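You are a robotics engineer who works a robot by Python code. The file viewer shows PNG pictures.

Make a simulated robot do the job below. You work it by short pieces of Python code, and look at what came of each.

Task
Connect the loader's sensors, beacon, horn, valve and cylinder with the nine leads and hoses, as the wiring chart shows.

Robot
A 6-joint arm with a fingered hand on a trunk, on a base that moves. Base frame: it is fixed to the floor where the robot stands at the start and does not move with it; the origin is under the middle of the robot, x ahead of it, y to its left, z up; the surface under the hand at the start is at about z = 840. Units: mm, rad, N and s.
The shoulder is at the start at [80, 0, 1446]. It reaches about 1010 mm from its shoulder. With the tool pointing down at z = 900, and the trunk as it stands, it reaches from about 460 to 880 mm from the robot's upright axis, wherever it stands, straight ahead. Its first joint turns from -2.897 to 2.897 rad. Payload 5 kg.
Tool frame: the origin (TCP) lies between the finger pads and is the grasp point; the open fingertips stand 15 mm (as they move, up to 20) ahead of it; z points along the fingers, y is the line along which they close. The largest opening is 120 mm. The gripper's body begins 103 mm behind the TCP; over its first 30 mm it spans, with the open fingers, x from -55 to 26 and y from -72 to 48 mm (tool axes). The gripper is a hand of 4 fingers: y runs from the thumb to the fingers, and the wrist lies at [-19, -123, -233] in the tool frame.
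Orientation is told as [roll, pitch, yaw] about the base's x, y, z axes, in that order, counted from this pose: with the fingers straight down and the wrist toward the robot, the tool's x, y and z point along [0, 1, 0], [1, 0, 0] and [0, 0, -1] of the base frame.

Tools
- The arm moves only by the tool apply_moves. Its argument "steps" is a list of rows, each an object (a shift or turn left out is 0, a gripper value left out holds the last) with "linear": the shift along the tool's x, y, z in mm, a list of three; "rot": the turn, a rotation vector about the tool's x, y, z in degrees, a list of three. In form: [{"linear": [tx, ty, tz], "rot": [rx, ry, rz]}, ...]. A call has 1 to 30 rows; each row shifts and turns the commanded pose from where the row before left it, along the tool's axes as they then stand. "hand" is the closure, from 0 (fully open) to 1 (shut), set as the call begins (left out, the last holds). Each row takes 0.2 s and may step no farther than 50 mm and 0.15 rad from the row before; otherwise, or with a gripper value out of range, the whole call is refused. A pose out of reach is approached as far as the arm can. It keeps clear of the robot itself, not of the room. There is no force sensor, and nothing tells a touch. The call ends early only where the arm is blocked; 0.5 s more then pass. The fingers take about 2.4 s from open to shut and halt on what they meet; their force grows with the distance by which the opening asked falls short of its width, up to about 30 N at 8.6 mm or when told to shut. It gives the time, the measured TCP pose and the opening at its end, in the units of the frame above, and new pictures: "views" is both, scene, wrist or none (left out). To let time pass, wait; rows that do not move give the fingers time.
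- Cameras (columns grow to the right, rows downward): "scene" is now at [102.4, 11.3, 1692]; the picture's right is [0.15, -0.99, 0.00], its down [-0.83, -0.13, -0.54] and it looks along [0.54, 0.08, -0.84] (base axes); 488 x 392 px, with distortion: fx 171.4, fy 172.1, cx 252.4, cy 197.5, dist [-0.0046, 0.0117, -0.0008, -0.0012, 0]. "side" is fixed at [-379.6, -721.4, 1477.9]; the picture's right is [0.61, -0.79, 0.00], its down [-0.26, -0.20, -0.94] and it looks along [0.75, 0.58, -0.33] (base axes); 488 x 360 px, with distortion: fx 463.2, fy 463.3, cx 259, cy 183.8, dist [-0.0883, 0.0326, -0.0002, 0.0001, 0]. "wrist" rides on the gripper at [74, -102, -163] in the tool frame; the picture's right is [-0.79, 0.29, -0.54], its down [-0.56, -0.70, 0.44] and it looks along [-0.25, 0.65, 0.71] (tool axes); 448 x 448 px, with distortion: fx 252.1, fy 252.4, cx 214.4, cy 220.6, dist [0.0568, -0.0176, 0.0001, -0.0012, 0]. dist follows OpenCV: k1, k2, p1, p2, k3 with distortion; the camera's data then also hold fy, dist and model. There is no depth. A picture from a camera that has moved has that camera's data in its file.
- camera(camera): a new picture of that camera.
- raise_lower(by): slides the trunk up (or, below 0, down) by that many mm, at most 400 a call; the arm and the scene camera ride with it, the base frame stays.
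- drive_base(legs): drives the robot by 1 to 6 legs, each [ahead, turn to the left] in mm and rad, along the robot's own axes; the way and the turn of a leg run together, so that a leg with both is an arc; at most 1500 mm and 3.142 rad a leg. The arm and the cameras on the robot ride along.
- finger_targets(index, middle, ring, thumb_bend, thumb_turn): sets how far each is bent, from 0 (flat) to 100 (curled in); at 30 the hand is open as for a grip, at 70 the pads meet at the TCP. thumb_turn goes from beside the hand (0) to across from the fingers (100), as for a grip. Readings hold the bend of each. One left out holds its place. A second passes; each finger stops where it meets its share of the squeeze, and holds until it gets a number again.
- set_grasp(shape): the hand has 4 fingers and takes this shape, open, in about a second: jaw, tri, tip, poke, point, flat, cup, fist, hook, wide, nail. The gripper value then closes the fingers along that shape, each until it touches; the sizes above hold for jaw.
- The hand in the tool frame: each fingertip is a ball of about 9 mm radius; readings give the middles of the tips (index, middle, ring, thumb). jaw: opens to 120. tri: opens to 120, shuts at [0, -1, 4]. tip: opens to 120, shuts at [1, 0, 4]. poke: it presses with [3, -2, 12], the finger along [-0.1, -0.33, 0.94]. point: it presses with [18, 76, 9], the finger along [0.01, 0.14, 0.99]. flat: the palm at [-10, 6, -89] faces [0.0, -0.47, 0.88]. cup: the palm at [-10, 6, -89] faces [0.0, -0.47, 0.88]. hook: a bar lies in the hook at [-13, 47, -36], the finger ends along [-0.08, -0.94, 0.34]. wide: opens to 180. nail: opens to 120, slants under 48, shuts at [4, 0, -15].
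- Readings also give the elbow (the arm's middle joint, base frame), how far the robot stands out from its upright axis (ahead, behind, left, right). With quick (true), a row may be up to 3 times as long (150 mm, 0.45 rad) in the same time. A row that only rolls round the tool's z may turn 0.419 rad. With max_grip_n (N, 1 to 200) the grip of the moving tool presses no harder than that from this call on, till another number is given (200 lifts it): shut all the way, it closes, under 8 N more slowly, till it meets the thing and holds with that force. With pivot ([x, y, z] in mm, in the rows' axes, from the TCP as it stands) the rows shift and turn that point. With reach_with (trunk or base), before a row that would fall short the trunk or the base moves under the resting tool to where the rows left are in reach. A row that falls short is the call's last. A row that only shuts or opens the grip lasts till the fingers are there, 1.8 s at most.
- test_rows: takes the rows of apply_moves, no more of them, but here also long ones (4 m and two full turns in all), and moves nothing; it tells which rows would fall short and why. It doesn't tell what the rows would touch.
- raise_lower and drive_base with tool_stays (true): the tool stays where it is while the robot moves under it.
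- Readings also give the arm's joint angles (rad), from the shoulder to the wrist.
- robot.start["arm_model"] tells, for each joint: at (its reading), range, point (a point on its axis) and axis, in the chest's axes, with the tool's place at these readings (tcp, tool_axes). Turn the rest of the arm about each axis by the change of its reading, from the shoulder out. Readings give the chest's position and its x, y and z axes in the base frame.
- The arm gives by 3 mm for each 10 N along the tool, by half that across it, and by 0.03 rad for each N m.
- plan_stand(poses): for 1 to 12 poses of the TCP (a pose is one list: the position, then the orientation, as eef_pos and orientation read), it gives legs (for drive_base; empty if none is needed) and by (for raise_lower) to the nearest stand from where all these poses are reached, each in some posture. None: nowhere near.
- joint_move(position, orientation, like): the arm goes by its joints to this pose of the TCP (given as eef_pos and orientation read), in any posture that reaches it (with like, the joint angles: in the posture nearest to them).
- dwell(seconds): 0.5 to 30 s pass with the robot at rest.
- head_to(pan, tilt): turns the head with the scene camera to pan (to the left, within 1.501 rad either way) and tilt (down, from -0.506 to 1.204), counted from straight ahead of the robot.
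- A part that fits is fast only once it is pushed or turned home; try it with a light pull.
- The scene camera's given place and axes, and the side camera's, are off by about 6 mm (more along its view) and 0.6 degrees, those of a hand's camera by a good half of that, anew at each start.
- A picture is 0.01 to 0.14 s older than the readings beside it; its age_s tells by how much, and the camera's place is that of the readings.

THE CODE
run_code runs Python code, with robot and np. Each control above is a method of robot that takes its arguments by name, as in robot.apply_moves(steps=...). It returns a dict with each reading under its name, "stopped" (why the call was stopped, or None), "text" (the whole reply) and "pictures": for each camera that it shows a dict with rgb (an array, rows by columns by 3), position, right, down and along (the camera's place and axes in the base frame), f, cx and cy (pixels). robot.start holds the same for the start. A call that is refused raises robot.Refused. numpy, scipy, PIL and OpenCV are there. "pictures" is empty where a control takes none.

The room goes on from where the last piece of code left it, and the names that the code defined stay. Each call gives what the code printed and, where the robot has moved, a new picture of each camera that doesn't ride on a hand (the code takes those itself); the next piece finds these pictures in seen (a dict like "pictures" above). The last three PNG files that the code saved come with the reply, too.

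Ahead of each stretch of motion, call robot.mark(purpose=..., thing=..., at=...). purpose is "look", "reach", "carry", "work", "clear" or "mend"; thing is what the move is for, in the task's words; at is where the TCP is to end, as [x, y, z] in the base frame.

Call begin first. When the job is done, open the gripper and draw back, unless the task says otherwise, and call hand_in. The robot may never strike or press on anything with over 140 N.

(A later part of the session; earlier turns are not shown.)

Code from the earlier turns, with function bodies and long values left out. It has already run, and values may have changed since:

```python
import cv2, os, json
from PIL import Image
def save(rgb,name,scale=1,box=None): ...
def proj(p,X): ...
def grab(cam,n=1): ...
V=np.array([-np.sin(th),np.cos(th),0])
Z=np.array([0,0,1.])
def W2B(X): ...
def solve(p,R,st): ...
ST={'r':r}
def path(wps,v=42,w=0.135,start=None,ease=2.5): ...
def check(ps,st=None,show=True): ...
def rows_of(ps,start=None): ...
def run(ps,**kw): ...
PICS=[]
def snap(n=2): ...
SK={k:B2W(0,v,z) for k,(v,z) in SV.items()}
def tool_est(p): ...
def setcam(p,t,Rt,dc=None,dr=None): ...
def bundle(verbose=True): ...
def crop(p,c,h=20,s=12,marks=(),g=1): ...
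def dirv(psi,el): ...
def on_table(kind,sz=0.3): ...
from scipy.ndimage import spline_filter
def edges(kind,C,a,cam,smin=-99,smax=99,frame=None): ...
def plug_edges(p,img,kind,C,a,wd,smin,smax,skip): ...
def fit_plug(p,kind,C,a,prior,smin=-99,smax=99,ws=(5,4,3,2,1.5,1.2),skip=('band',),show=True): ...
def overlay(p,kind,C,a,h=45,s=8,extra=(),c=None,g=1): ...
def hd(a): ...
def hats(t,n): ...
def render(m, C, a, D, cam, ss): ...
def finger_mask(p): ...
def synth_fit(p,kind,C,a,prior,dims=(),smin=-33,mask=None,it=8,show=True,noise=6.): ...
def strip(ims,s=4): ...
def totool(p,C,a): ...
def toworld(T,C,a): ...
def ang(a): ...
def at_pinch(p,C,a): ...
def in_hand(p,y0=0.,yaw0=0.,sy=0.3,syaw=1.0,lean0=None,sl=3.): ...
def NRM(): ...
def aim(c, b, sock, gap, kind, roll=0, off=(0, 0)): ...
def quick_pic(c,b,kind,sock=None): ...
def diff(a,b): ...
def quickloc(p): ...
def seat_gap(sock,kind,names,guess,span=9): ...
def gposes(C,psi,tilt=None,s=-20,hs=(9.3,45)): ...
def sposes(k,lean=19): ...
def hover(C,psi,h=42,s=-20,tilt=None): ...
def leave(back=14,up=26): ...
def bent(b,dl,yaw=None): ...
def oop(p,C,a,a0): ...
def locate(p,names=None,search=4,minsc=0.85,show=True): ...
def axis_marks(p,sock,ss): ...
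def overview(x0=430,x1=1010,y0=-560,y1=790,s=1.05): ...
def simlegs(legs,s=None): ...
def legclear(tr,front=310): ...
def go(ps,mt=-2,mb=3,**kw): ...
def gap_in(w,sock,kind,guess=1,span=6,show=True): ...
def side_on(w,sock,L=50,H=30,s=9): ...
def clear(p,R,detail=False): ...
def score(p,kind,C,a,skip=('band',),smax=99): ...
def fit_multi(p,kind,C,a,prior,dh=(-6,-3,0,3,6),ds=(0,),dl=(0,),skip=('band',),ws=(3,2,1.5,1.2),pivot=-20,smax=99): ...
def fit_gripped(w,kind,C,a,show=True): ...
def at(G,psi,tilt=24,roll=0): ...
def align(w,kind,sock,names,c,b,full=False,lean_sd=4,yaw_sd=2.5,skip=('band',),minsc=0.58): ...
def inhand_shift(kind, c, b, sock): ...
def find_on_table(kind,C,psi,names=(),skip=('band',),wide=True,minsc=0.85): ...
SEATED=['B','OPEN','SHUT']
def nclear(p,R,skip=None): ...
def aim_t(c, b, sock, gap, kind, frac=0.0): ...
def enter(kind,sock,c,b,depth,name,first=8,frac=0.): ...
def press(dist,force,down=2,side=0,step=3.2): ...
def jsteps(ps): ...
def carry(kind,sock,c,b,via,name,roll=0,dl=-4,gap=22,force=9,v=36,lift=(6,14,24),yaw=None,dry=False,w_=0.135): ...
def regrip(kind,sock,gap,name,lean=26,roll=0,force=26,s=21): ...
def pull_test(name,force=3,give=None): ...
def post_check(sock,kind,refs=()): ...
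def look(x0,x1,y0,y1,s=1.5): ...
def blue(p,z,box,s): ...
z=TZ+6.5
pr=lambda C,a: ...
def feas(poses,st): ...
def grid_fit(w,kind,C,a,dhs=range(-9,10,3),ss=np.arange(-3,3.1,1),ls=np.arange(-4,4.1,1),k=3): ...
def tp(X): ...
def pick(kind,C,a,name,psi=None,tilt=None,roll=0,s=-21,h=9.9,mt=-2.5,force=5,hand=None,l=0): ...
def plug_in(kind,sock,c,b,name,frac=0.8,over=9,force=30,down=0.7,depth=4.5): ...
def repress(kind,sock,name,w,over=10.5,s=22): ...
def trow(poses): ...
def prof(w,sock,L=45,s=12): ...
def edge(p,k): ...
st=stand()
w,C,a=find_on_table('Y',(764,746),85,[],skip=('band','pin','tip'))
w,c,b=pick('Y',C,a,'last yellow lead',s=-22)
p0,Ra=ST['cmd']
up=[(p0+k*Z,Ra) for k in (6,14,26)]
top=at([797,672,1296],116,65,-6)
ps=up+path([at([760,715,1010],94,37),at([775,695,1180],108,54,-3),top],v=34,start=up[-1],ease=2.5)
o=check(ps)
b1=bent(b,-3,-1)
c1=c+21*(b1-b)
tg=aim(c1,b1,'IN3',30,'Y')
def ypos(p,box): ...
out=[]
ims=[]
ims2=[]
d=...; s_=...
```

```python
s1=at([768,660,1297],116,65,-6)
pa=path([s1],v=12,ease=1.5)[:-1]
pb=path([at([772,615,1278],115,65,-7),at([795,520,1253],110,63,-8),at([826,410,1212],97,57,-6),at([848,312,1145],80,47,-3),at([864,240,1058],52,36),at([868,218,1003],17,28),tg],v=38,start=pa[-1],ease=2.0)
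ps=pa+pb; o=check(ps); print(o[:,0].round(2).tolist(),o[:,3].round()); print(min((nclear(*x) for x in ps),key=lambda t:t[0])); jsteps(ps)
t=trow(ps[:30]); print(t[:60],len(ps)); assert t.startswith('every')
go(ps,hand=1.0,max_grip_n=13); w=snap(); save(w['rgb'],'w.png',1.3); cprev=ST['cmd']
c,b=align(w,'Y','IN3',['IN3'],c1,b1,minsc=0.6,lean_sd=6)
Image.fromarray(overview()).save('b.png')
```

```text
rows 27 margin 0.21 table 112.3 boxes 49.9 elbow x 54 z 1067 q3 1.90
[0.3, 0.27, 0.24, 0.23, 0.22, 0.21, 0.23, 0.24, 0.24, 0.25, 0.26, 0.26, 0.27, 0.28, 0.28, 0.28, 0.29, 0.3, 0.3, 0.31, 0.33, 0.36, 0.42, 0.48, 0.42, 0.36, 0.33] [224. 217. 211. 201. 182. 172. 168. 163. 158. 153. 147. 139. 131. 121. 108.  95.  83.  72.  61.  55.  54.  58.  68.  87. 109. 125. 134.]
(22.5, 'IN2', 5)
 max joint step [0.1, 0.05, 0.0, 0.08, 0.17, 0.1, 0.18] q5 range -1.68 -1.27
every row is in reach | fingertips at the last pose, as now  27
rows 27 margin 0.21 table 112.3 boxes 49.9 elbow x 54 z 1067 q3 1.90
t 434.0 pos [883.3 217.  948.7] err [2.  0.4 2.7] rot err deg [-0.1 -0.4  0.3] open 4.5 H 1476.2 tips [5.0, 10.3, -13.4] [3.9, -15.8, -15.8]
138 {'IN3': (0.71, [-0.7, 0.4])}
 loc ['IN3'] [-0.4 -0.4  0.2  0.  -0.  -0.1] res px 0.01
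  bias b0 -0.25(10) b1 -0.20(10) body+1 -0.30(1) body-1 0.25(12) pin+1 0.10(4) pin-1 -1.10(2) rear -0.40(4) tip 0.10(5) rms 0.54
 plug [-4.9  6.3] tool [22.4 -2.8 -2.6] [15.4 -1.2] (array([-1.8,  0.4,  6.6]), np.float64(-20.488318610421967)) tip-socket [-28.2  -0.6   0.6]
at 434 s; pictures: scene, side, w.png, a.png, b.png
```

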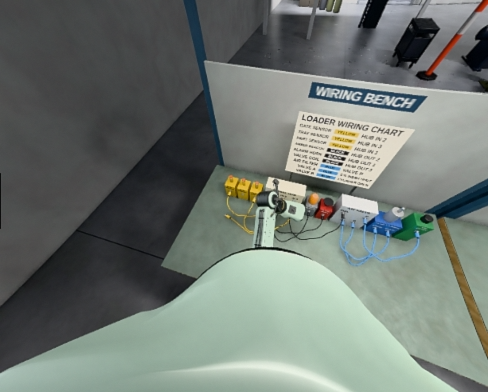

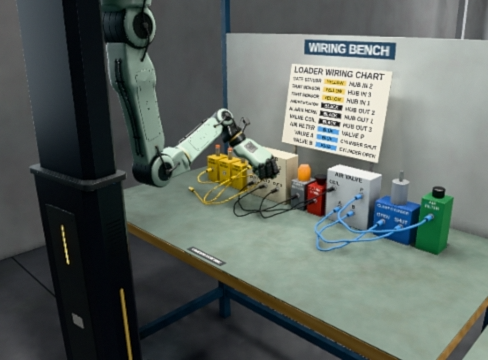

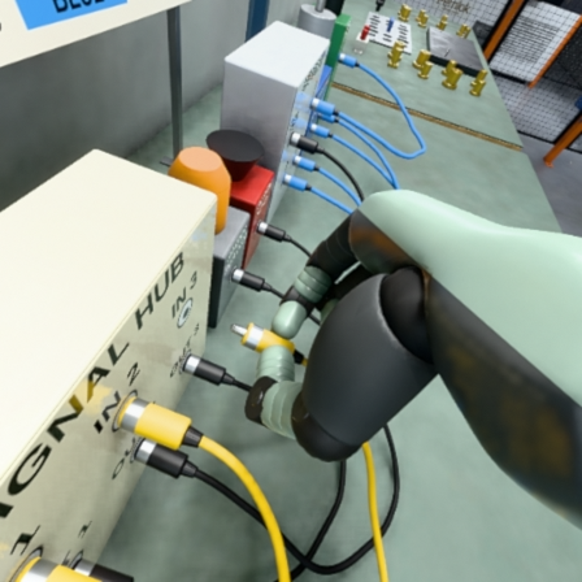

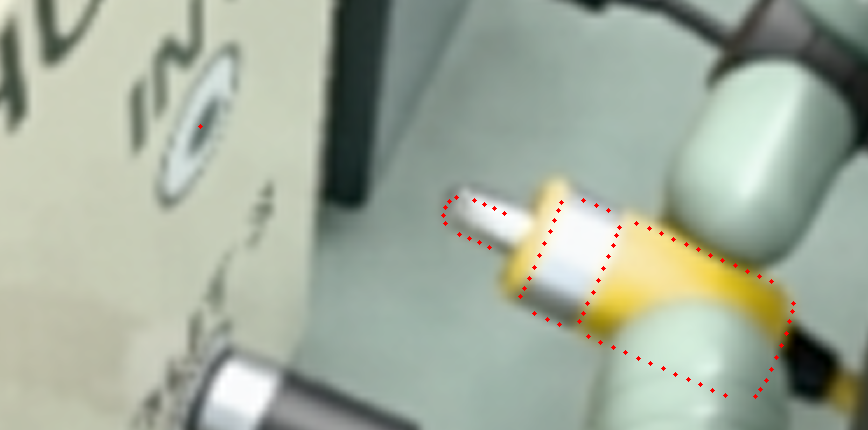

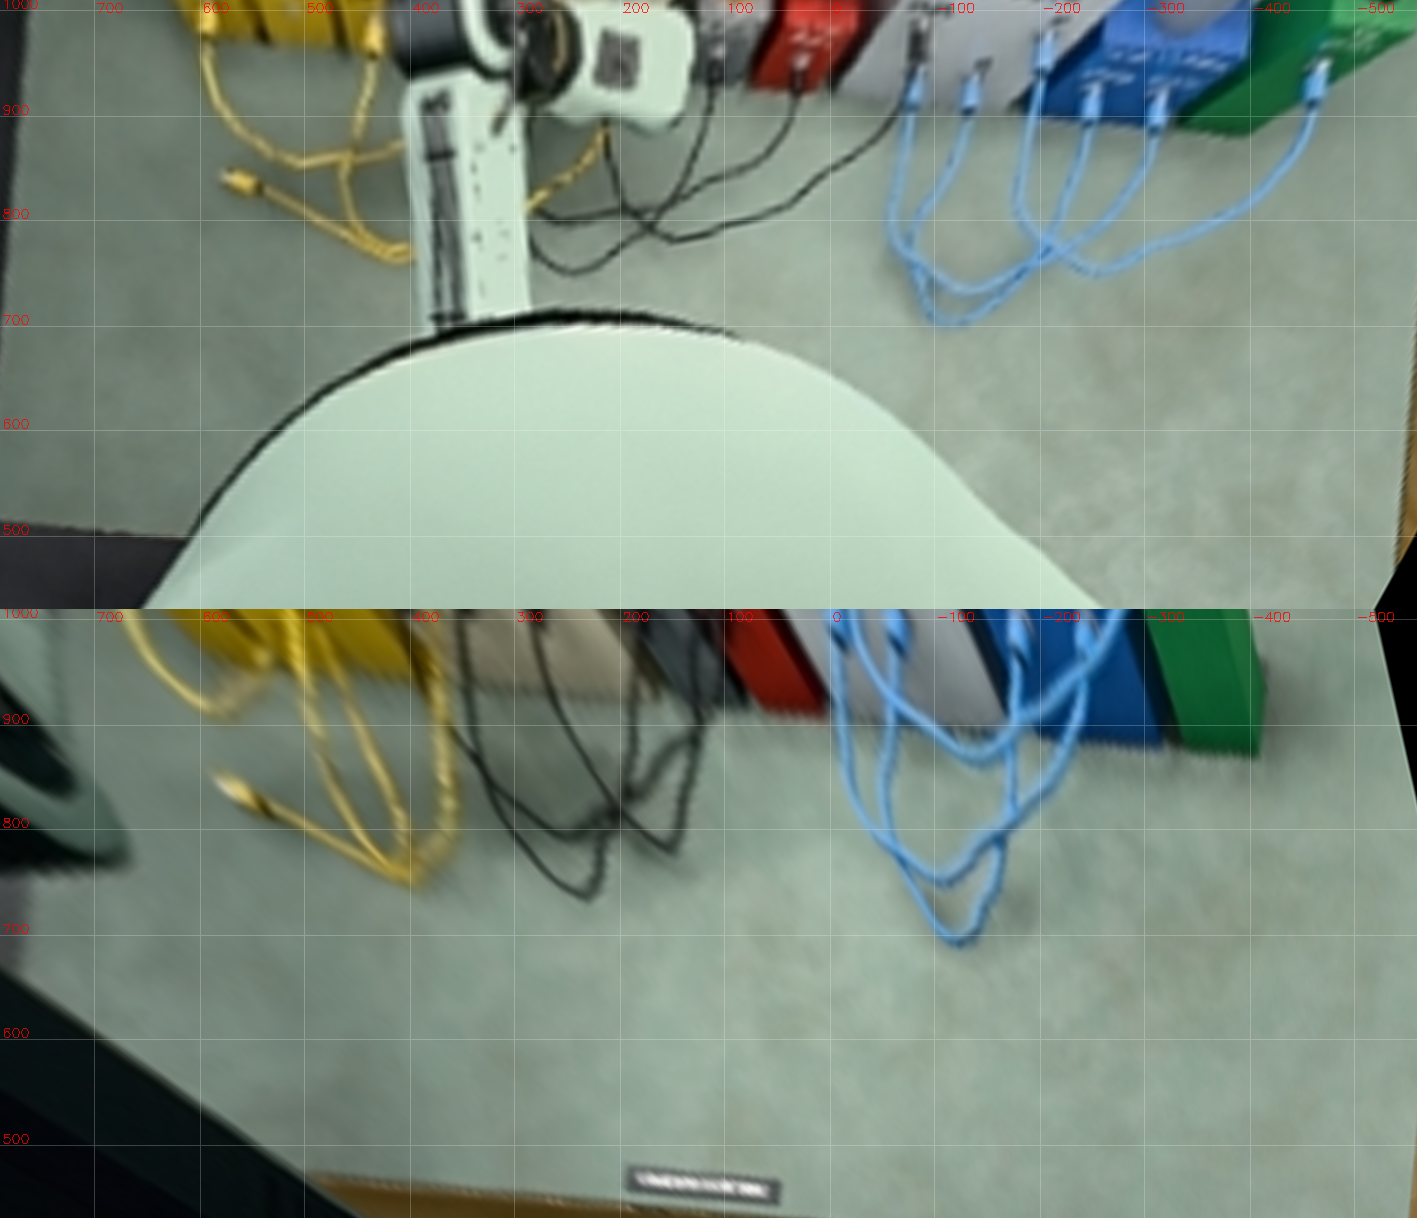

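```python
res=[]
for l0,y0,dz in ((12,0,0),(9,0,0),(13,3,0),(10,2,-1),(15,4,-1)):
    b_=bent(b,l0-ang(b)[0],y0); c_=c+20.5*(b_-b)+[0,0,dz]
    C2,a2=fit_plug(w,'Y',*toworld(w['T'],c_,b_),in_hand(w,0.4,0.5,sy=0.4,syaw=2.5,lean0=14,sl=6),ws=(1.5,1.2,1.0),skip=('band',)); cc,bb=totool(w,C2,a2)
    print(hd(a2),cc,ang(bb),at_pinch(w,C2,a2)[0],W2B(C2+9.7*a2)-W2B(SK['IN3']),round(score(w,'Y',C2,a2),1)); res.append((C2,a2))
Image.fromarray(np.hstack([overlay(w,'Y',*res[i],30,8,c=(204,262),g=1) for i in (0,1,4)])).save('a.png')
```

```text
bias b0 -0.15(10) b1 -0.20(10) body+1 0.40(1) body-1 0.00(12) pin-1 1.00(2) rear -0.55(4) tip -0.40(5) rms 0.47
[-8.4  5.7] [22.1 -1.5 -2.7] [15.9  2.2] [-1.8  0.4  6.4] [-28.6  -2.4   0.4] 23.7
  bias b0 -0.15(10) b1 -0.20(10) body+1 0.40(1) body-1 0.00(12) pin-1 1.00(2) rear -0.55(4) tip -0.40(5) rms 0.47
[-8.4  5.7] [22.  -1.5 -2.6] [16.   2.3] [-1.8  0.4  6.4] [-28.6  -2.4   0.4] 23.8
  bias b0 -0.15(10) b1 -0.20(10) body+1 0.40(1) body-1 0.00(12) pin-1 1.00(2) rear -0.55(4) tip -0.40(5) rms 0.47
[-8.4  5.8] [22.1 -1.5 -2.7] [15.9  2.2] [-1.8  0.4  6.4] [-28.6  -2.4   0.4] 23.7
  bias b0 -0.15(10) b1 -0.25(10) body+1 0.50(1) body-1 0.00(12) pin-1 0.70(2) rear -0.55(4) tip -0.50(5) rms 0.45
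[-8.6  6.2] [22.1 -1.5 -2.8] [15.4  2.4] [-1.8  0.4  6.4] [-28.6  -2.5   0.7] 23.9
  bias b0 -0.15(10) b1 -0.20(10) body+1 0.40(1) body-1 0.00(12) pin-1 0.90(2) rear -0.55(4) tip -0.40(5) rms 0.46
[-8.6  5.7] [22.  -1.5 -2.6] [15.9  2.4] [-1.8  0.4  6.4] [-28.6  -2.5   0.4] 24.0
at 434 s; pictures: a.png
```

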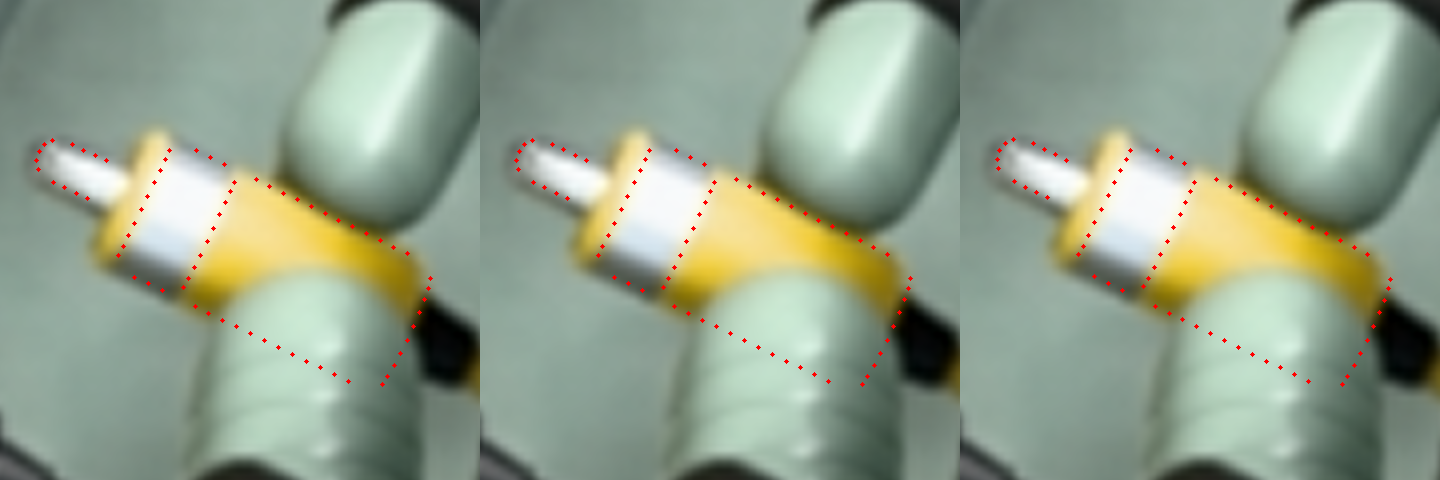

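```python
c,b=totool(w,*res[0]); ST['cmd']=(0.5*(w['T'][0]+cprev[0]),w['T'][1]); c=c+np.array([0,0,0.25])
ps=path([aim_t(c,b,'IN3',6,'Y',0.4),aim_t(c,b,'IN3',-3.8,'Y',0.4)],v=8); fin=aim_t(c,b,'IN3',-19.7,'Y',0.4); print(nclear(*fin),clear(*fin))
robot.mark(purpose='work',thing='last yellow lead',at=aim_t(c,b,'IN3',-9.7,'Y',0.4)[0].tolist())
go(ps,hand=1.0,max_grip_n=17); w,g,s,gap,i1=inhand_shift('Y',c,b,'IN3'); Image.fromarray(i1).save('a.png'); Image.fromarray(side_on(w,'IN3',50,30,12)).save('b.png')
```

```text
(8.3, 'IN2', 5) (np.float64(115.70069087265892), np.float64(2.4479130535293354))
rows 7 margin 0.33 table 113.9 boxes 18.3 elbow x 136 z 1071 q3 1.81
t 436.2 pos [912.4 216.1 949.2] err [-1.9  1.3 -0.2] rot err deg [ 0.1  0.4 -0.3] open 3.3 H 1477.2 tips [5.0, 10.3, -13.4] [2.4, -15.2, -16.0]
 loc [] [0. 0. 0. 0. 0. 0.] res px 0.00
 slid 2.8 (support 12) face-socket [-10.6   1.   -1.6] chest 0.0007
at 436 s; pictures: scene, side, a.png, b.png
```

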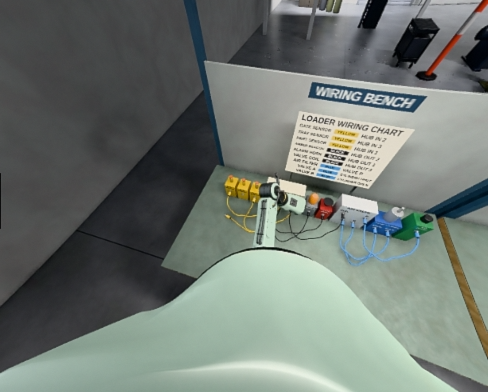

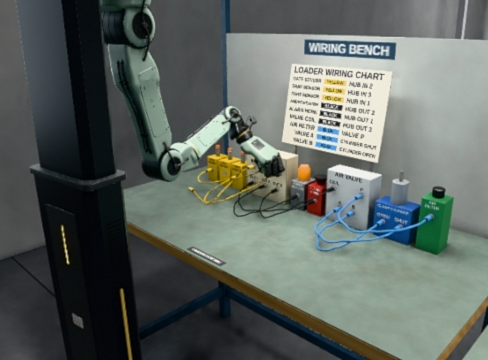

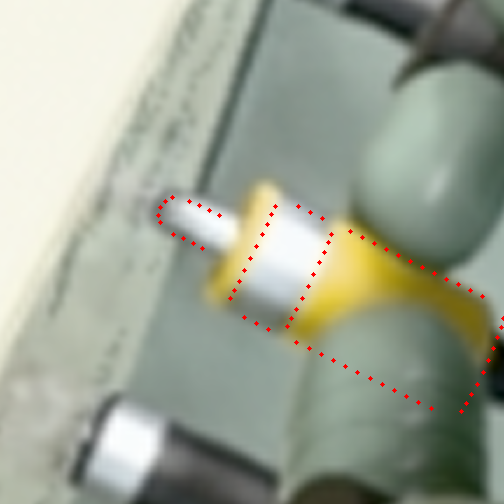

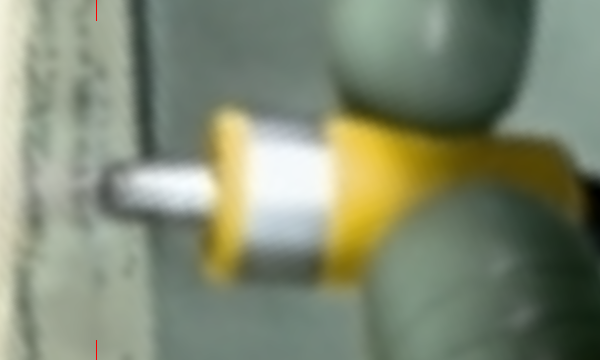

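```python
w['mask']=finger_mask(w); res=[]; print('cam',W2B(w['position'])-W2B(SK['IN3']),w['tips'][0],w['tips'][3])
for l0,y0,sl,sy in ((16,2,6,2.5),(10,-1,15,10),(20,5,15,10)):
    b_=bent(b,l0-ang(b)[0],y0); c_=c-2.8*b+17.7*(b_-b)
    C2,a2=fit_plug(w,'Y',*toworld(w['T'],c_,b_),in_hand(w,0.4,0.5,sy=0.4,syaw=sy,lean0=14,sl=sl),ws=(2,1.5,1.2,1.0),skip=('band',)); cc,bb=totool(w,C2,a2)
    print(hd(a2),cc,ang(bb),at_pinch(w,C2,a2),W2B(C2+9.7*a2)-W2B(SK['IN3']),round(score(w,'Y',C2,a2),1)); res.append((C2,a2))
def sag(p,C,a,s=14):
    # curvature of the band's edges, seen in the plane through the axis that faces the camera
    v=p['position']-C; v-=(v@a)*a; v/=np.linalg.norm(v); e=np.cross(a,v); out=[]
    img=[spline_filter(p['rgb'][...,k].astype(float),3) for k in range(3)]
    from scipy.ndimage import map_coordinates
    for s0 in (-1.6,-8.45):
        th=np.radians(np.linspace(-62,62,25)); d=[]
        for t in th:
            ss=s0+np.linspace(-2,2,81); X=C+ss[:,None]*a+6.7*(np.cos(t)*v+np.sin(t)*e); uv=proj(p,X)
            r_,g_,b_=[map_coordinates(im,[uv[:,1],uv[:,0]],prefilter=False) for im in img]; y=(r_-b_); gr=np.abs(np.gradient(y))**4; d.append((gr*ss).sum()/gr.sum()-s0)
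        A=np.c_[np.ones(25),np.cos(th),np.sin(th)]*[1,6.7,6.7]; k=np.linalg.lstsq(A,np.array(d),rcond=None)[0]; out.append(np.degrees(k[1:]).round(1))
    return out
print('now',sag(w,*res[0])); print('before',sag(PICS[138],*toworld(PICS[138]['T'],c,b)))
for i,k in ((116,'IN1'),(129,'IN2'),(129,'IN1'),(135,'GATE'),(138,'IN2'),(139,'IN2')):
    try: Cc,ac=gap_in(PICS[i],k,'Y',0,2,show=False); print(i,k,sag(PICS[i],Cc,ac))
    except Exception as e: print(i,k,e)
Image.fromarray(np.hstack([overlay(w,'Y',*res[i],30,8,c=(204,262),g=1) for i in (0,1,2)])).save('a.png')
```

```text
cam [-13.2 103.3 168.8] [  5.   10.3 -13.4] [  2.4 -15.2 -16. ]
  bias b0 -0.35(10) b1 -0.20(10) body+1 -0.10(1) body-1 0.00(12) pin+1 0.25(2) rear -0.80(3) tip 0.20(5) rms 0.44
[-3.5  9.7] [20.6 -2.7 -4.4] [ 9.3 -1.8] (array([-1.2,  0.3,  7.3]), np.float64(-18.30164206669963)) [-0.3  2.4  1.7] 23.1
  bias b0 -0.35(10) b1 -0.30(10) body+1 -0.10(1) body-1 0.00(12) pin+1 0.30(3) rear -0.50(3) tip 0.00(5) rms 0.41
[-2.2 11.7] [20.9 -3.1 -5. ] [ 7.3 -3. ] (array([-0.9,  0.3,  7.4]), np.float64(-18.341074592055797)) [-0.2  3.   2.6] 23.5
  bias b0 -0.30(10) b1 -0.30(10) body+1 0.00(1) body-1 -0.10(12) pin+1 0.30(3) rear -0.70(3) tip 0.10(5) rms 0.41
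[-2.5 11.1] [20.9 -3.  -4.9] [ 7.9 -2.8] (array([-1. ,  0.3,  7.2]), np.float64(-18.350683003243475)) [-0.3  2.9  2.5] 23.4
now [array([ 3.7, -0.1]), array([-1.7, -1.4])]
before [array([1.3, 0.8]), array([-7.7,  1.4])]
116 IN1 [array([ 3.8, -0.4]), array([-5.1, -1.9])]
129 IN2 [array([5. , 0.5]), array([-6.2,  0.3])]
129 IN1 [array([ 3.5, -0.9]), array([-4.8, -0.7])]
135 GATE [array([ 7.4, -0.4]), array([-2.1,  0.2])]
138 IN2 [array([ 0.1, -1.8]), array([-3.6,  0.1])]
139 IN2 [array([ 1.6, -1.1]), array([-2.2, -0.1])]
at 436 s; pictures: a.png
```

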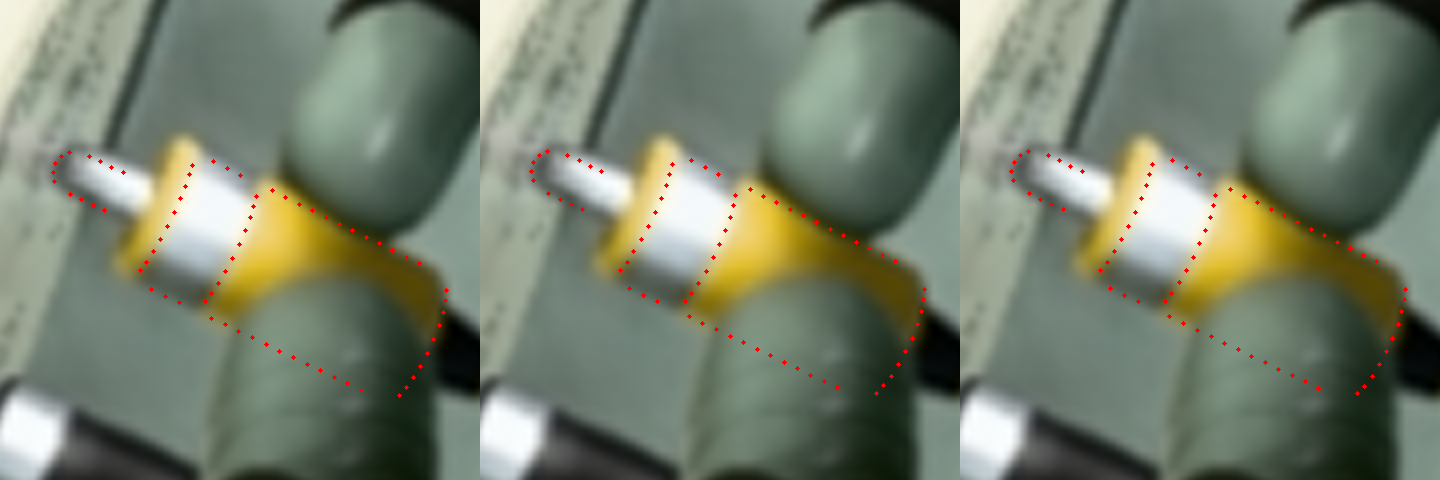

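```python
C_=0.6*res[0][0]+0.4*res[2][0]; a_=0.6*res[0][1]+0.4*res[2][1]; a_/=np.linalg.norm(a_); c,b=totool(w,C_,a_)
p0,Ra=ST['cmd']; n=NRM(); sh=-2.7*V-1.8*Z
robot.mark(purpose='mend',thing='last yellow lead',at=(p0+sh+1*n).tolist())
go([(p0-3.5*n,Ra),(p0-4*n+0.7*sh,Ra),(p0-3.5*n+sh,Ra),(p0-1.5*n+sh,Ra),(p0+0.5*n+sh,Ra),(p0+1.2*n+sh,Ra)])
w,g,s,gap,i1=inhand_shift('Y',c,b,'IN3'); Image.fromarray(i1).save('a.png'); Image.fromarray(side_on(w,'IN3',50,30,12)).save('b.png')
```

```text
rows 6 margin 0.33 table 113.9 boxes 17.1 elbow x 168 z 1078 q3 1.79
t 437.9 pos [914.4 212.5 946.3] err [-0.9  0.5 -1.3] rot err deg [ 0.1  0.3 -0.2] open 3.1 H 1477.2 tips [4.4, 9.1, -13.8] [4.5, -16.1, -15.8]
 loc [] [0. 0. 0. 0. 0. 0.] res px 0.00
 slid -1.2 (support 13) face-socket [-6.4 -0.1 -2.2] chest 0.0006
at 438 s; pictures: scene, side, a.png, b.png
```

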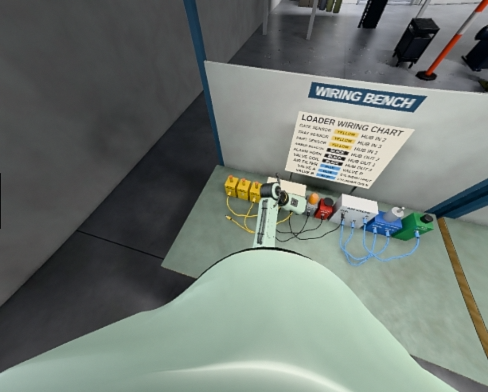

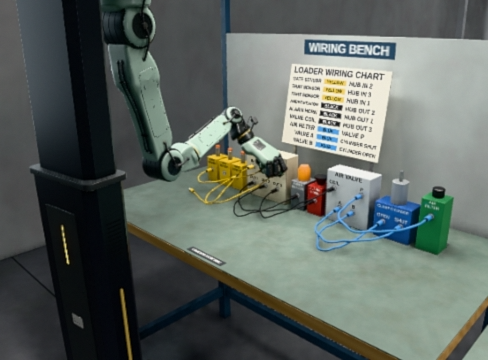

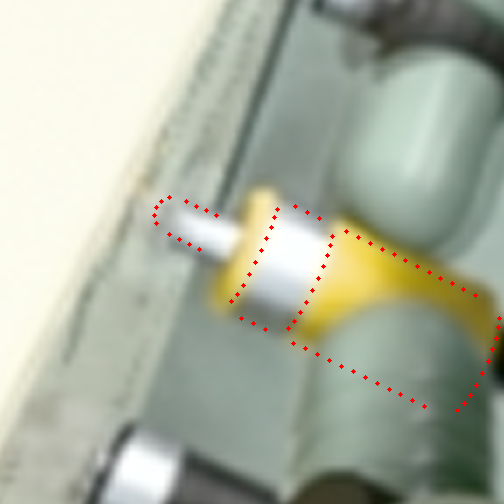

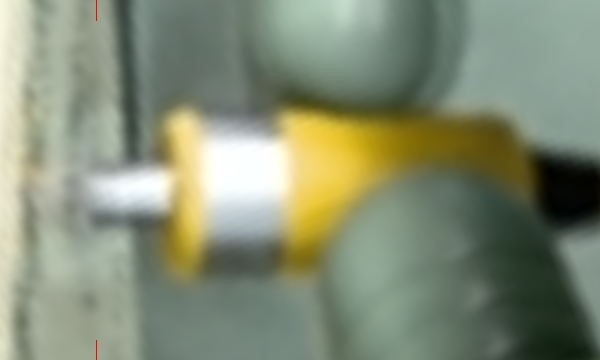

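```python
p0,Ra=ST['cmd']
robot.mark(purpose='work',thing='last yellow lead',at=(p0+5*Z+7*n).tolist())
go([(p0+2*Z+0.3*n,Ra),(p0+4*Z+0.3*V+0.8*n,Ra),(p0+5.2*Z+0.5*V+1.6*n,Ra),(p0+5.2*Z+0.5*V+1.8*n,Ra)])
w=snap(); quickloc(w); w['mask']=finger_mask(w); C3,a3=gap_in(w,'IN3','Y',6,4); print(sag(w,C3,a3),at_pinch(w,C3,a3),edge(w,'IN3'),edge(w,'IN2'))
Image.fromarray(np.vstack([side_on(w,'IN3',50,30,12),side_on(w,'IN2',50,30,12)])).save('b.png')
```

```text
rows 4 margin 0.33 table 115.9 boxes 15.3 elbow x 173 z 1079 q3 1.80
t 439.3 pos [917.3 213.6 950. ] err [ 0.2  1.3 -2.8] rot err deg [ 0.1  0.6 -0.2] open 2.5 H 1477.0 tips [6.3, 10.1, -12.9] [3.1, -14.8, -16.4]
 loc [] [0. 0. 0. 0. 0. 0.] res px 0.00
  IN3 face-socket [-6.1  0.4  0. ]
[array([ 3. , -0.2]), array([-5.8, -1. ])] (array([-1.7, -0.5,  5.1]), np.float64(-17.698260632872714)) (np.float64(15.17), np.float64(36.75)) (np.float64(8.83), np.float64(30.0))
at 439 s; pictures: scene, side, b.png
```

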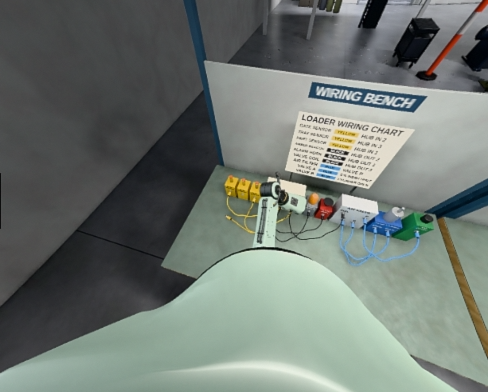

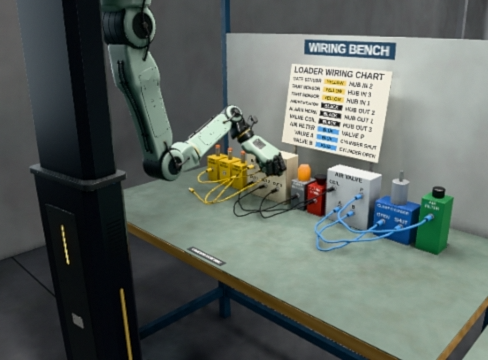

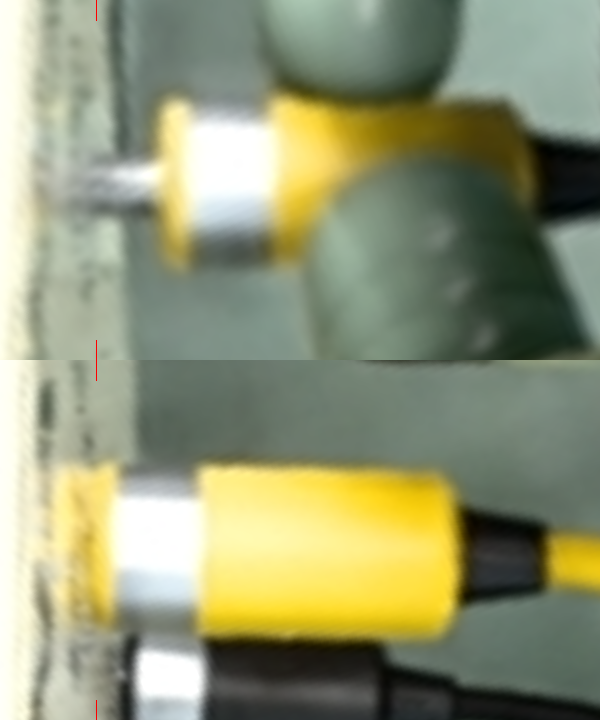

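```python
p0,Ra=ST['cmd']; ks=[0.7,2.5,5,7.5,10,12.5,14.5,15.5]
go([(p0+k*n+min(1,k/5)*2.3*Z,Ra) for k in ks],hand=1.0,max_grip_n=30,mb=-6)
w=snap(); quickloc(w); gap_in(w,'IN3','Y',1,5); gap_in(w,'IN2','Y',0,3); print(edge(w,'IN3'),edge(w,'IN2'),ST['r']['chest axes'][0])
Image.fromarray(np.vstack([side_on(w,'IN3',50,30,12),side_on(w,'IN2',50,30,12)])).save('b.png')
```

```text
rows 8 margin 0.33 table 119.4 boxes -0.2 elbow x 177 z 1080 q3 1.75
t 441.1 pos [926.6 212.1 953.5] err [-5.9  1.2 -1.6] rot err deg [ 0.1  0.6 -0.2] open 0.8 H 1476.7 tips [5.1, 10.0, -12.1] [-1.2, -15.0, -17.0]
 loc [] [0. 0. 0. 0. 0. 0.] res px 0.00
  IN3 face-socket [-0.1 -0.9 -0. ]
  IN2 face-socket [-0.2  0.4 -0. ]
(np.float64(8.33), np.float64(30.92)) (np.float64(9.25), np.float64(30.83)) [0.999, 0.0436, 0.0018]
at 441 s; pictures: scene, side, b.png
```

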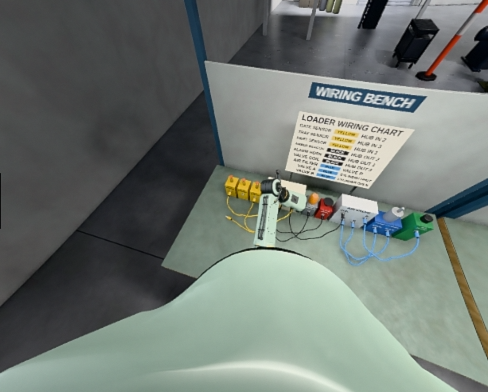

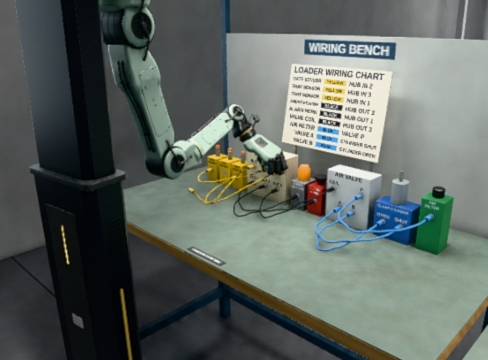

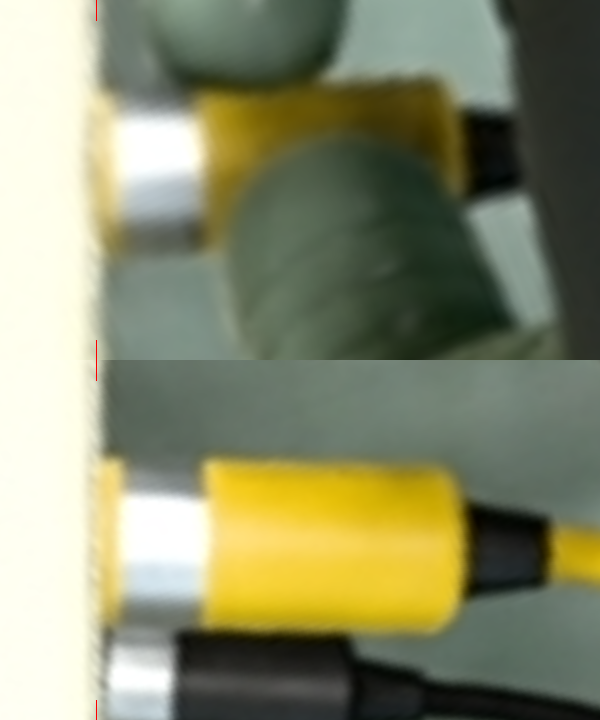

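```python
p0,Ra=ST['cmd']; run([(p0-1.5*n-1.2*Z,Ra)],hand=1.0,max_grip_n=30)
pull_test('last yellow lead',give=5.5); w=post_check('IN3','Y',[('IN2','Y')]); ST['cmd']=w['T']
print(edge(w,'IN3'),edge(w,'IN2')); Image.fromarray(np.vstack([side_on(w,'IN3',50,30,10),side_on(w,'IN2',50,30,10)])).save('b.png')
SEATED.append('IN3'); look(740,980,400,640,3)
```

```text
t 441.4 pos [926.5 212.  953.5] err [-4.5  1.  -0.4] rot err deg [ 0.   0.6 -0.3] open 0.8 H 1476.7 tips [5.1, 10.0, -12.1] [-1.2, -15.0, -17.0]
t 442.9 pos [926.  213.1 953.4] err [ 4.9  1.1 -0.5] rot err deg [ 0.   0.3 -0.2] open 2.4 H 1476.8 tips [4.5, 9.7, -13.4] [2.1, -16.5, -16.3]
 chest -0.0005
 loc [] [0. 0. 0. 0. 0. 0.] res px 0.00
  IN3 face-socket [-0.1 -0.6  0. ]
 pinch (array([-2.9,  1.7,  8.4]), np.float64(-16.886191195870776))
  IN2 face-socket [-0.3  0.5  0. ]
(np.float64(8.75), np.float64(31.0)) (np.float64(9.33), np.float64(30.92))
at 443 s; pictures: scene, side, b.png, a.png
```

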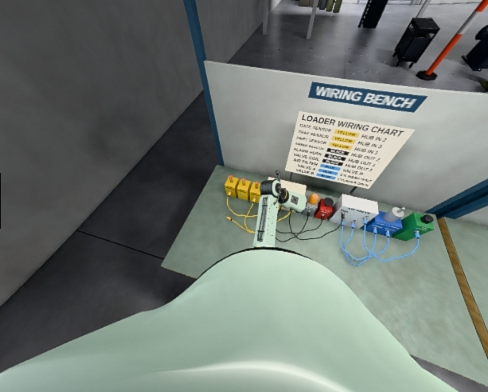

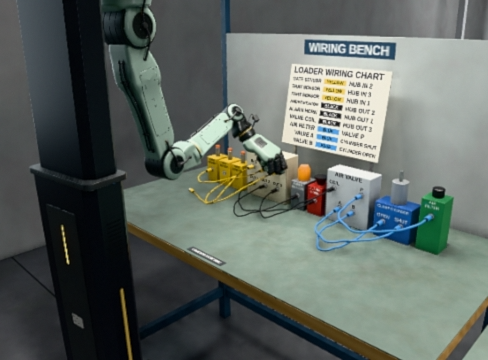

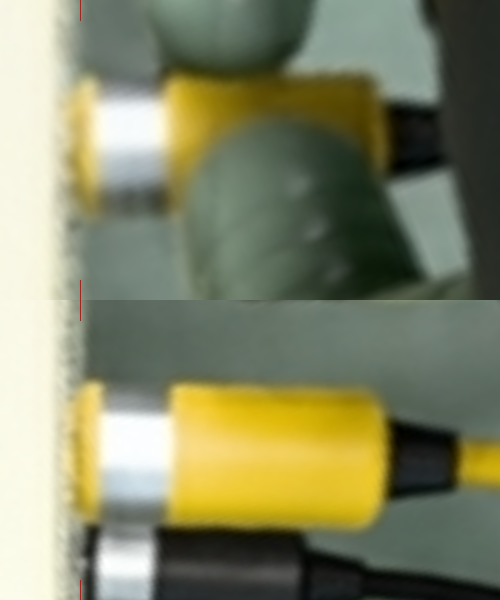

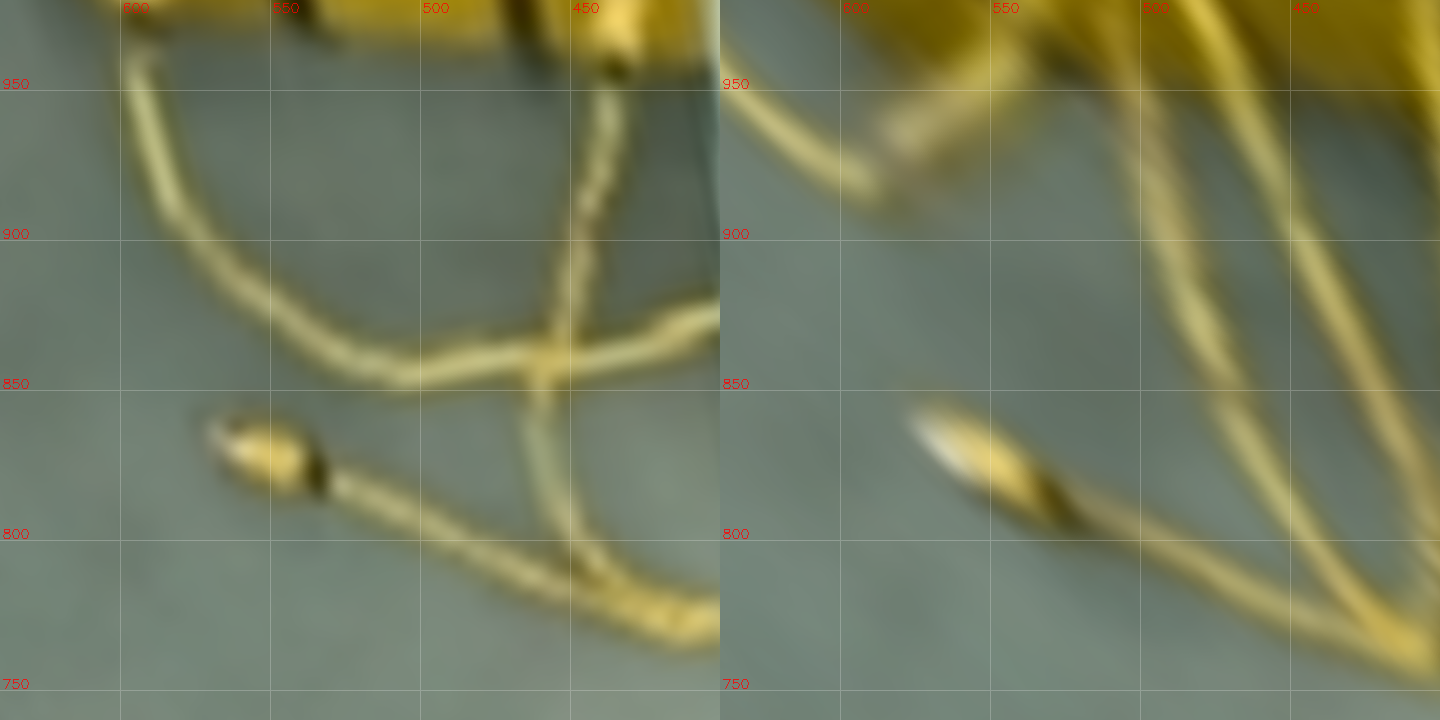

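```python
ST['cmd']=(w['T'][0]-np.array([4.2,0.5,0]),w['T'][1])
Cg=np.array([832,564,z]); hv=hover(Cg,72,38)
ps=[ST['cmd']]*2+path([leave(10,24),at([850,290,1010],28,25),at([805,470,965],68,25,2),hv],v=44)
o=check(ps); print(o[:,0].round(2).tolist(),o[:,3].round()); print(min(nclear(*x) for x in ps[2:])); jsteps(ps)
t=robot.test_rows(steps=rows_of(ps)[:30])['text']; print(t[:160]); assert t.startswith('every')
robot.mark(purpose='reach',thing='last yellow lead, other plug',at=hv[0].tolist())
go(ps,hand=0.81,max_grip_n=5,mb=2)
w,C,a=find_on_table('Y',(832,564),72,['TRAY'],skip=('band','pin','tip'))
```

```text
rows 17 margin 0.28 table 37.6 boxes 11.8 elbow x 6 z 1068 q3 1.79
[0.32, 0.32, 0.29, 0.3, 0.37, 0.43, 0.37, 0.32, 0.29, 0.28, 0.29, 0.32, 0.37, 0.45, 0.55, 0.62, 0.66] [178. 178. 177. 156. 126.  96.  69.  45.  29.  15.   7.   6.  12.  22.  31.  38.  42.]
(13.6, 'IN3', 4)
 max joint step [0.11, 0.08, 0.0, 0.1, 0.07, 0.07, 0.1] q5 range -1.72 -1.01
every row is in reach
fingertips at the last pose, as now bent (base frame): [[821.0, 551.0, 886.0], [797.0, 521.0, 928.0], [787.0, 499.0, 928.0], [795.0, 555.0
rows 17 margin 0.28 table 37.6 boxes 11.8 elbow x 6 z 1068 q3 1.79
t 447.8 pos [812.7 554.4 871.3] err [ 3.7 -0.1 -0.2] rot err deg [ 0.2 -0.2 -0.2] open 23.3 H 1476.8 tips [4.2, 21.1, -13.8] [1.9, -20.5, -15.6]
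 loc ['TRAY'] [ 0.1 -0.6  0.5 -0.  -0.2 -0.3] res px 0.03
  bias b0 0.20(10) b1 0.00(10) body-1 0.00(12) rear 0.25(6) rms 0.18
 plug [832.8 564.8 846.3] [68.8 -0. ]
at 448 s; pictures: scene, side, a.png
```

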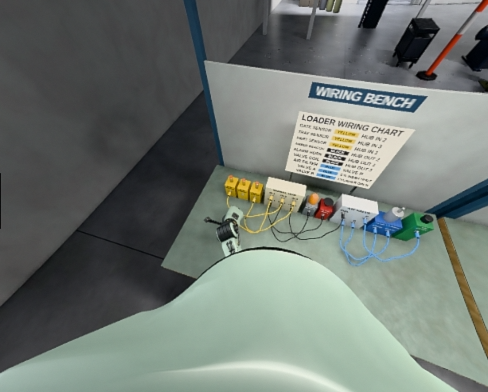

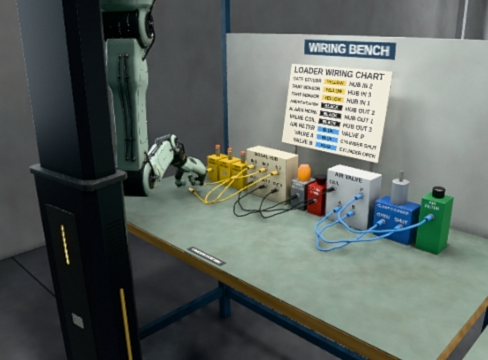

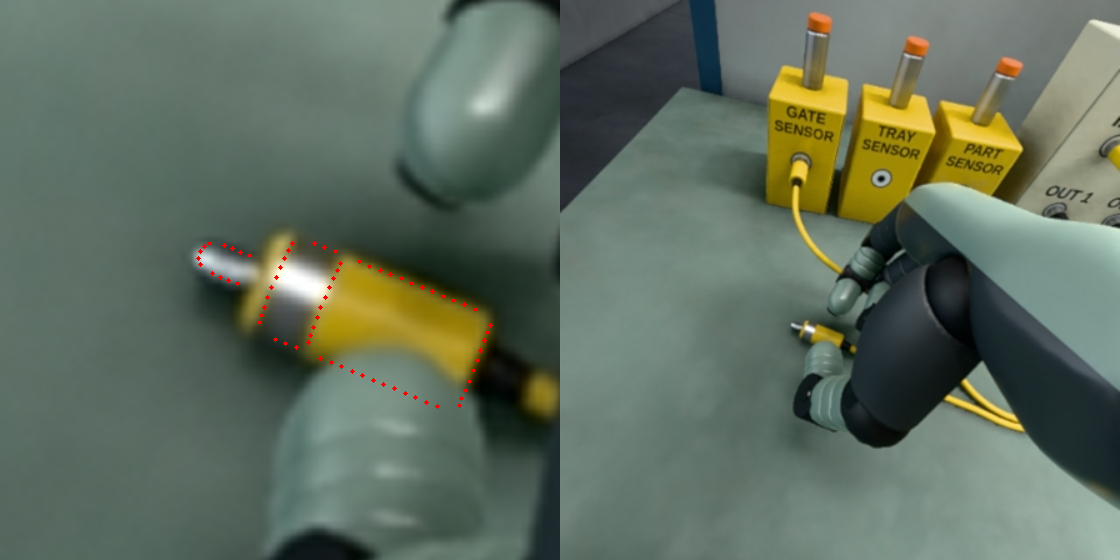

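```python
w,c,b=pick('Y',C,a,'last yellow lead, other plug',s=-22.5,psi=70)
save(w['rgb'],'w.png',1.3)
via=[at([822,535,915],62,25),at([850,515,940],30,25),at([885,508,925],3,24)]
ps=carry('Y','TRAY',c,b,via,'last yellow lead',dl=-2,gap=28,force=14,dry=True,v=28,lift=([0,0,6],[-1,0,14],[-3,0,26]))
o=check(ps); print(o[:,0].round(2).tolist(),o[:,3].round()); print(trow(ps)[:100])
```

```text
rows 6 margin 0.68 table 0.2 boxes 91.1 elbow x 46 z 1069 q3 1.76
t 449.4 pos [827.1 546.3 834.8] err [ 0.4 -0.   0.7] rot err deg [-0.3  0.2  0.2] open 23.3 H 1476.8 tips [4.2, 21.1, -13.8] [3.4, -20.2, -15.8]
t 450.9 pos [827.1 546.2 834.6] err [ 0.4 -0.1  0.5] rot err deg [-0.3  0.2  0.2] open 6.8 H 1476.8 tips [5.0, 11.5, -13.6] [3.1, -16.8, -17.3]
 loc [] [0. 0. 0. 0. 0. 0.] res px 0.00
[[38.5, 3.0, 1.0, 2.0], [36.7, 6.0, 1.0, 3.0], [35.8, 3.0, 1.0, 3.0], [33.7, 3.0, 0.0, 2.0], [33.1, 3.0, 0.0, 3.0], [32.0, 0.0, 0.0, 1.0]]
  bias b0 0.00(10) b1 0.00(10) body+1 0.20(2) body-1 -0.05(12) pin-1 0.30(4) rear 0.20(5) tip 0.20(5) rms 0.26
 gripped [830.7 566.1 846.3] [72.6  0.3] tool [23.7 -3.6 -2.6] [23.3 -2.4] (array([-1.6,  0. ,  3.7]), np.float64(-23.181821577734667))
 neighbours on the way (31.8, 'GATE', 5) seated (21.1, 'GATE', 5) [49.2 14.3] 0.23
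rows 15 margin 0.17 table 6.6 boxes 52.0 elbow x 51 z 1068 q3 1.26
 max joint step [0.04, 0.08, 0.0, 0.14, 0.09, 0.11, 0.15] q5 range -1.84 -0.92
rows 15 margin 0.17 table 6.6 boxes 52.0 elbow x 51 z 1068 q3 1.26
[0.78, 0.76, 0.72, 0.66, 0.61, 0.6, 0.62, 0.55, 0.46, 0.37, 0.3, 0.24, 0.19, 0.17, 0.17] [ 54.  53.  52.  51.  52.  62.  75.  90. 107. 126. 146. 168. 193. 217. 231.]
every row is in reach | fingertips at the last pose, as now bent (base frame): [[905.0, 496.0, 899.0
at 451 s; pictures: scene, side, g.png, w.png
```

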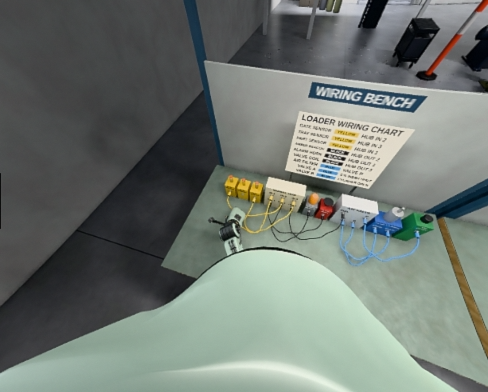

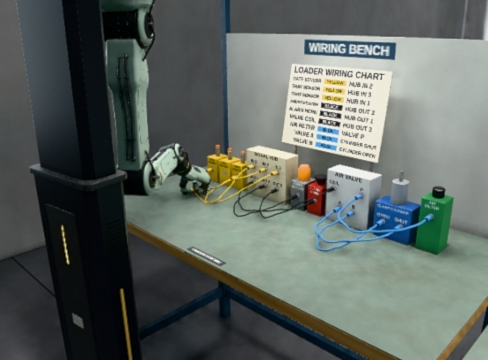

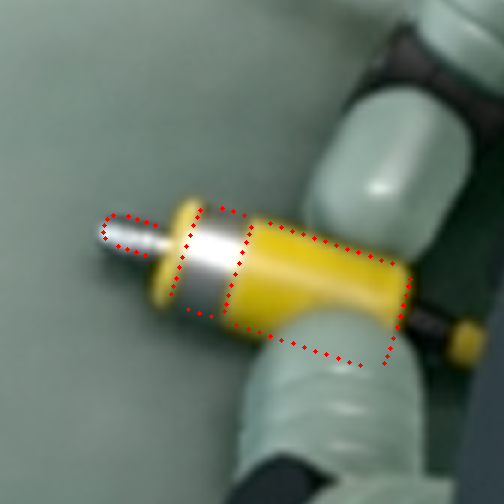

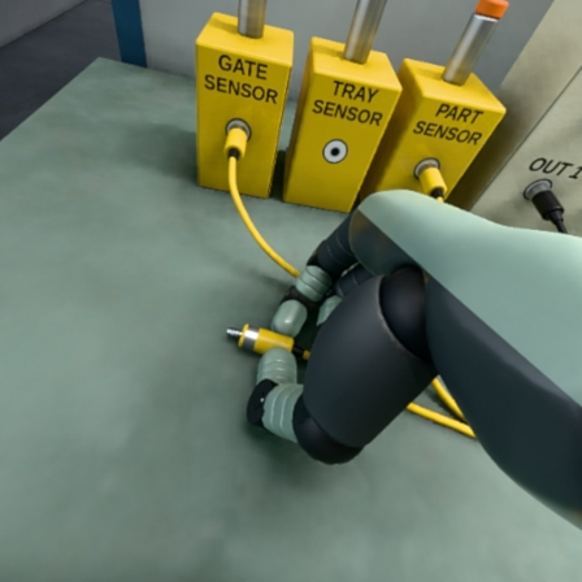

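```python
w,c1,b1=carry('Y','TRAY',c,b,via,'last yellow lead',dl=-2,gap=28,force=14,v=28,lift=([0,0,6],[-1,0,14],[-3,0,26])); cprev=ST['cmd']
c,b=align(w,'Y','TRAY',['TRAY'],c1,b1,minsc=0.6); print(sag(w,*toworld(w['T'],c,b)))
Image.fromarray(overview()).save('b.png')
```

```text
neighbours on the way (31.8, 'GATE', 5) seated (21.1, 'GATE', 5) [49.2 14.3] 0.23
rows 15 margin 0.17 table 6.6 boxes 52.0 elbow x 51 z 1068 q3 1.26
t 454.4 pos [907.  506.2 887. ] err [-1.9  1.2  4.1] rot err deg [ 0.2 -0.3 -0.1] open 4.7 H 1476.8 tips [5.6, 10.6, -14.5] [2.1, -16.3, -16.3]
146 {'TRAY': (0.81, [-0.8, 0.8])}
 loc ['TRAY'] [-0.4 -0.6  0.3  0.  -0.1 -0.1] res px 0.01
  bias b0 -0.10(10) b1 -0.05(10) body+1 0.60(3) body-1 0.00(12) pin+1 -0.65(2) pin-1 0.10(4) rear 0.10(5) tip 0.05(4) rms 0.36
 plug [-3.7  0.9] tool [24.2 -4.2 -3. ] [20.7 -4.2] (array([-1.5,  0.4,  4.1]), np.float64(-23.432222242485377)) tip-socket [-30.6   2.2   2.6]
[array([ 2. , -0.5]), array([-0.9,  2.1])]
at 454 s; pictures: scene, side, w.png, a.png, b.png
```

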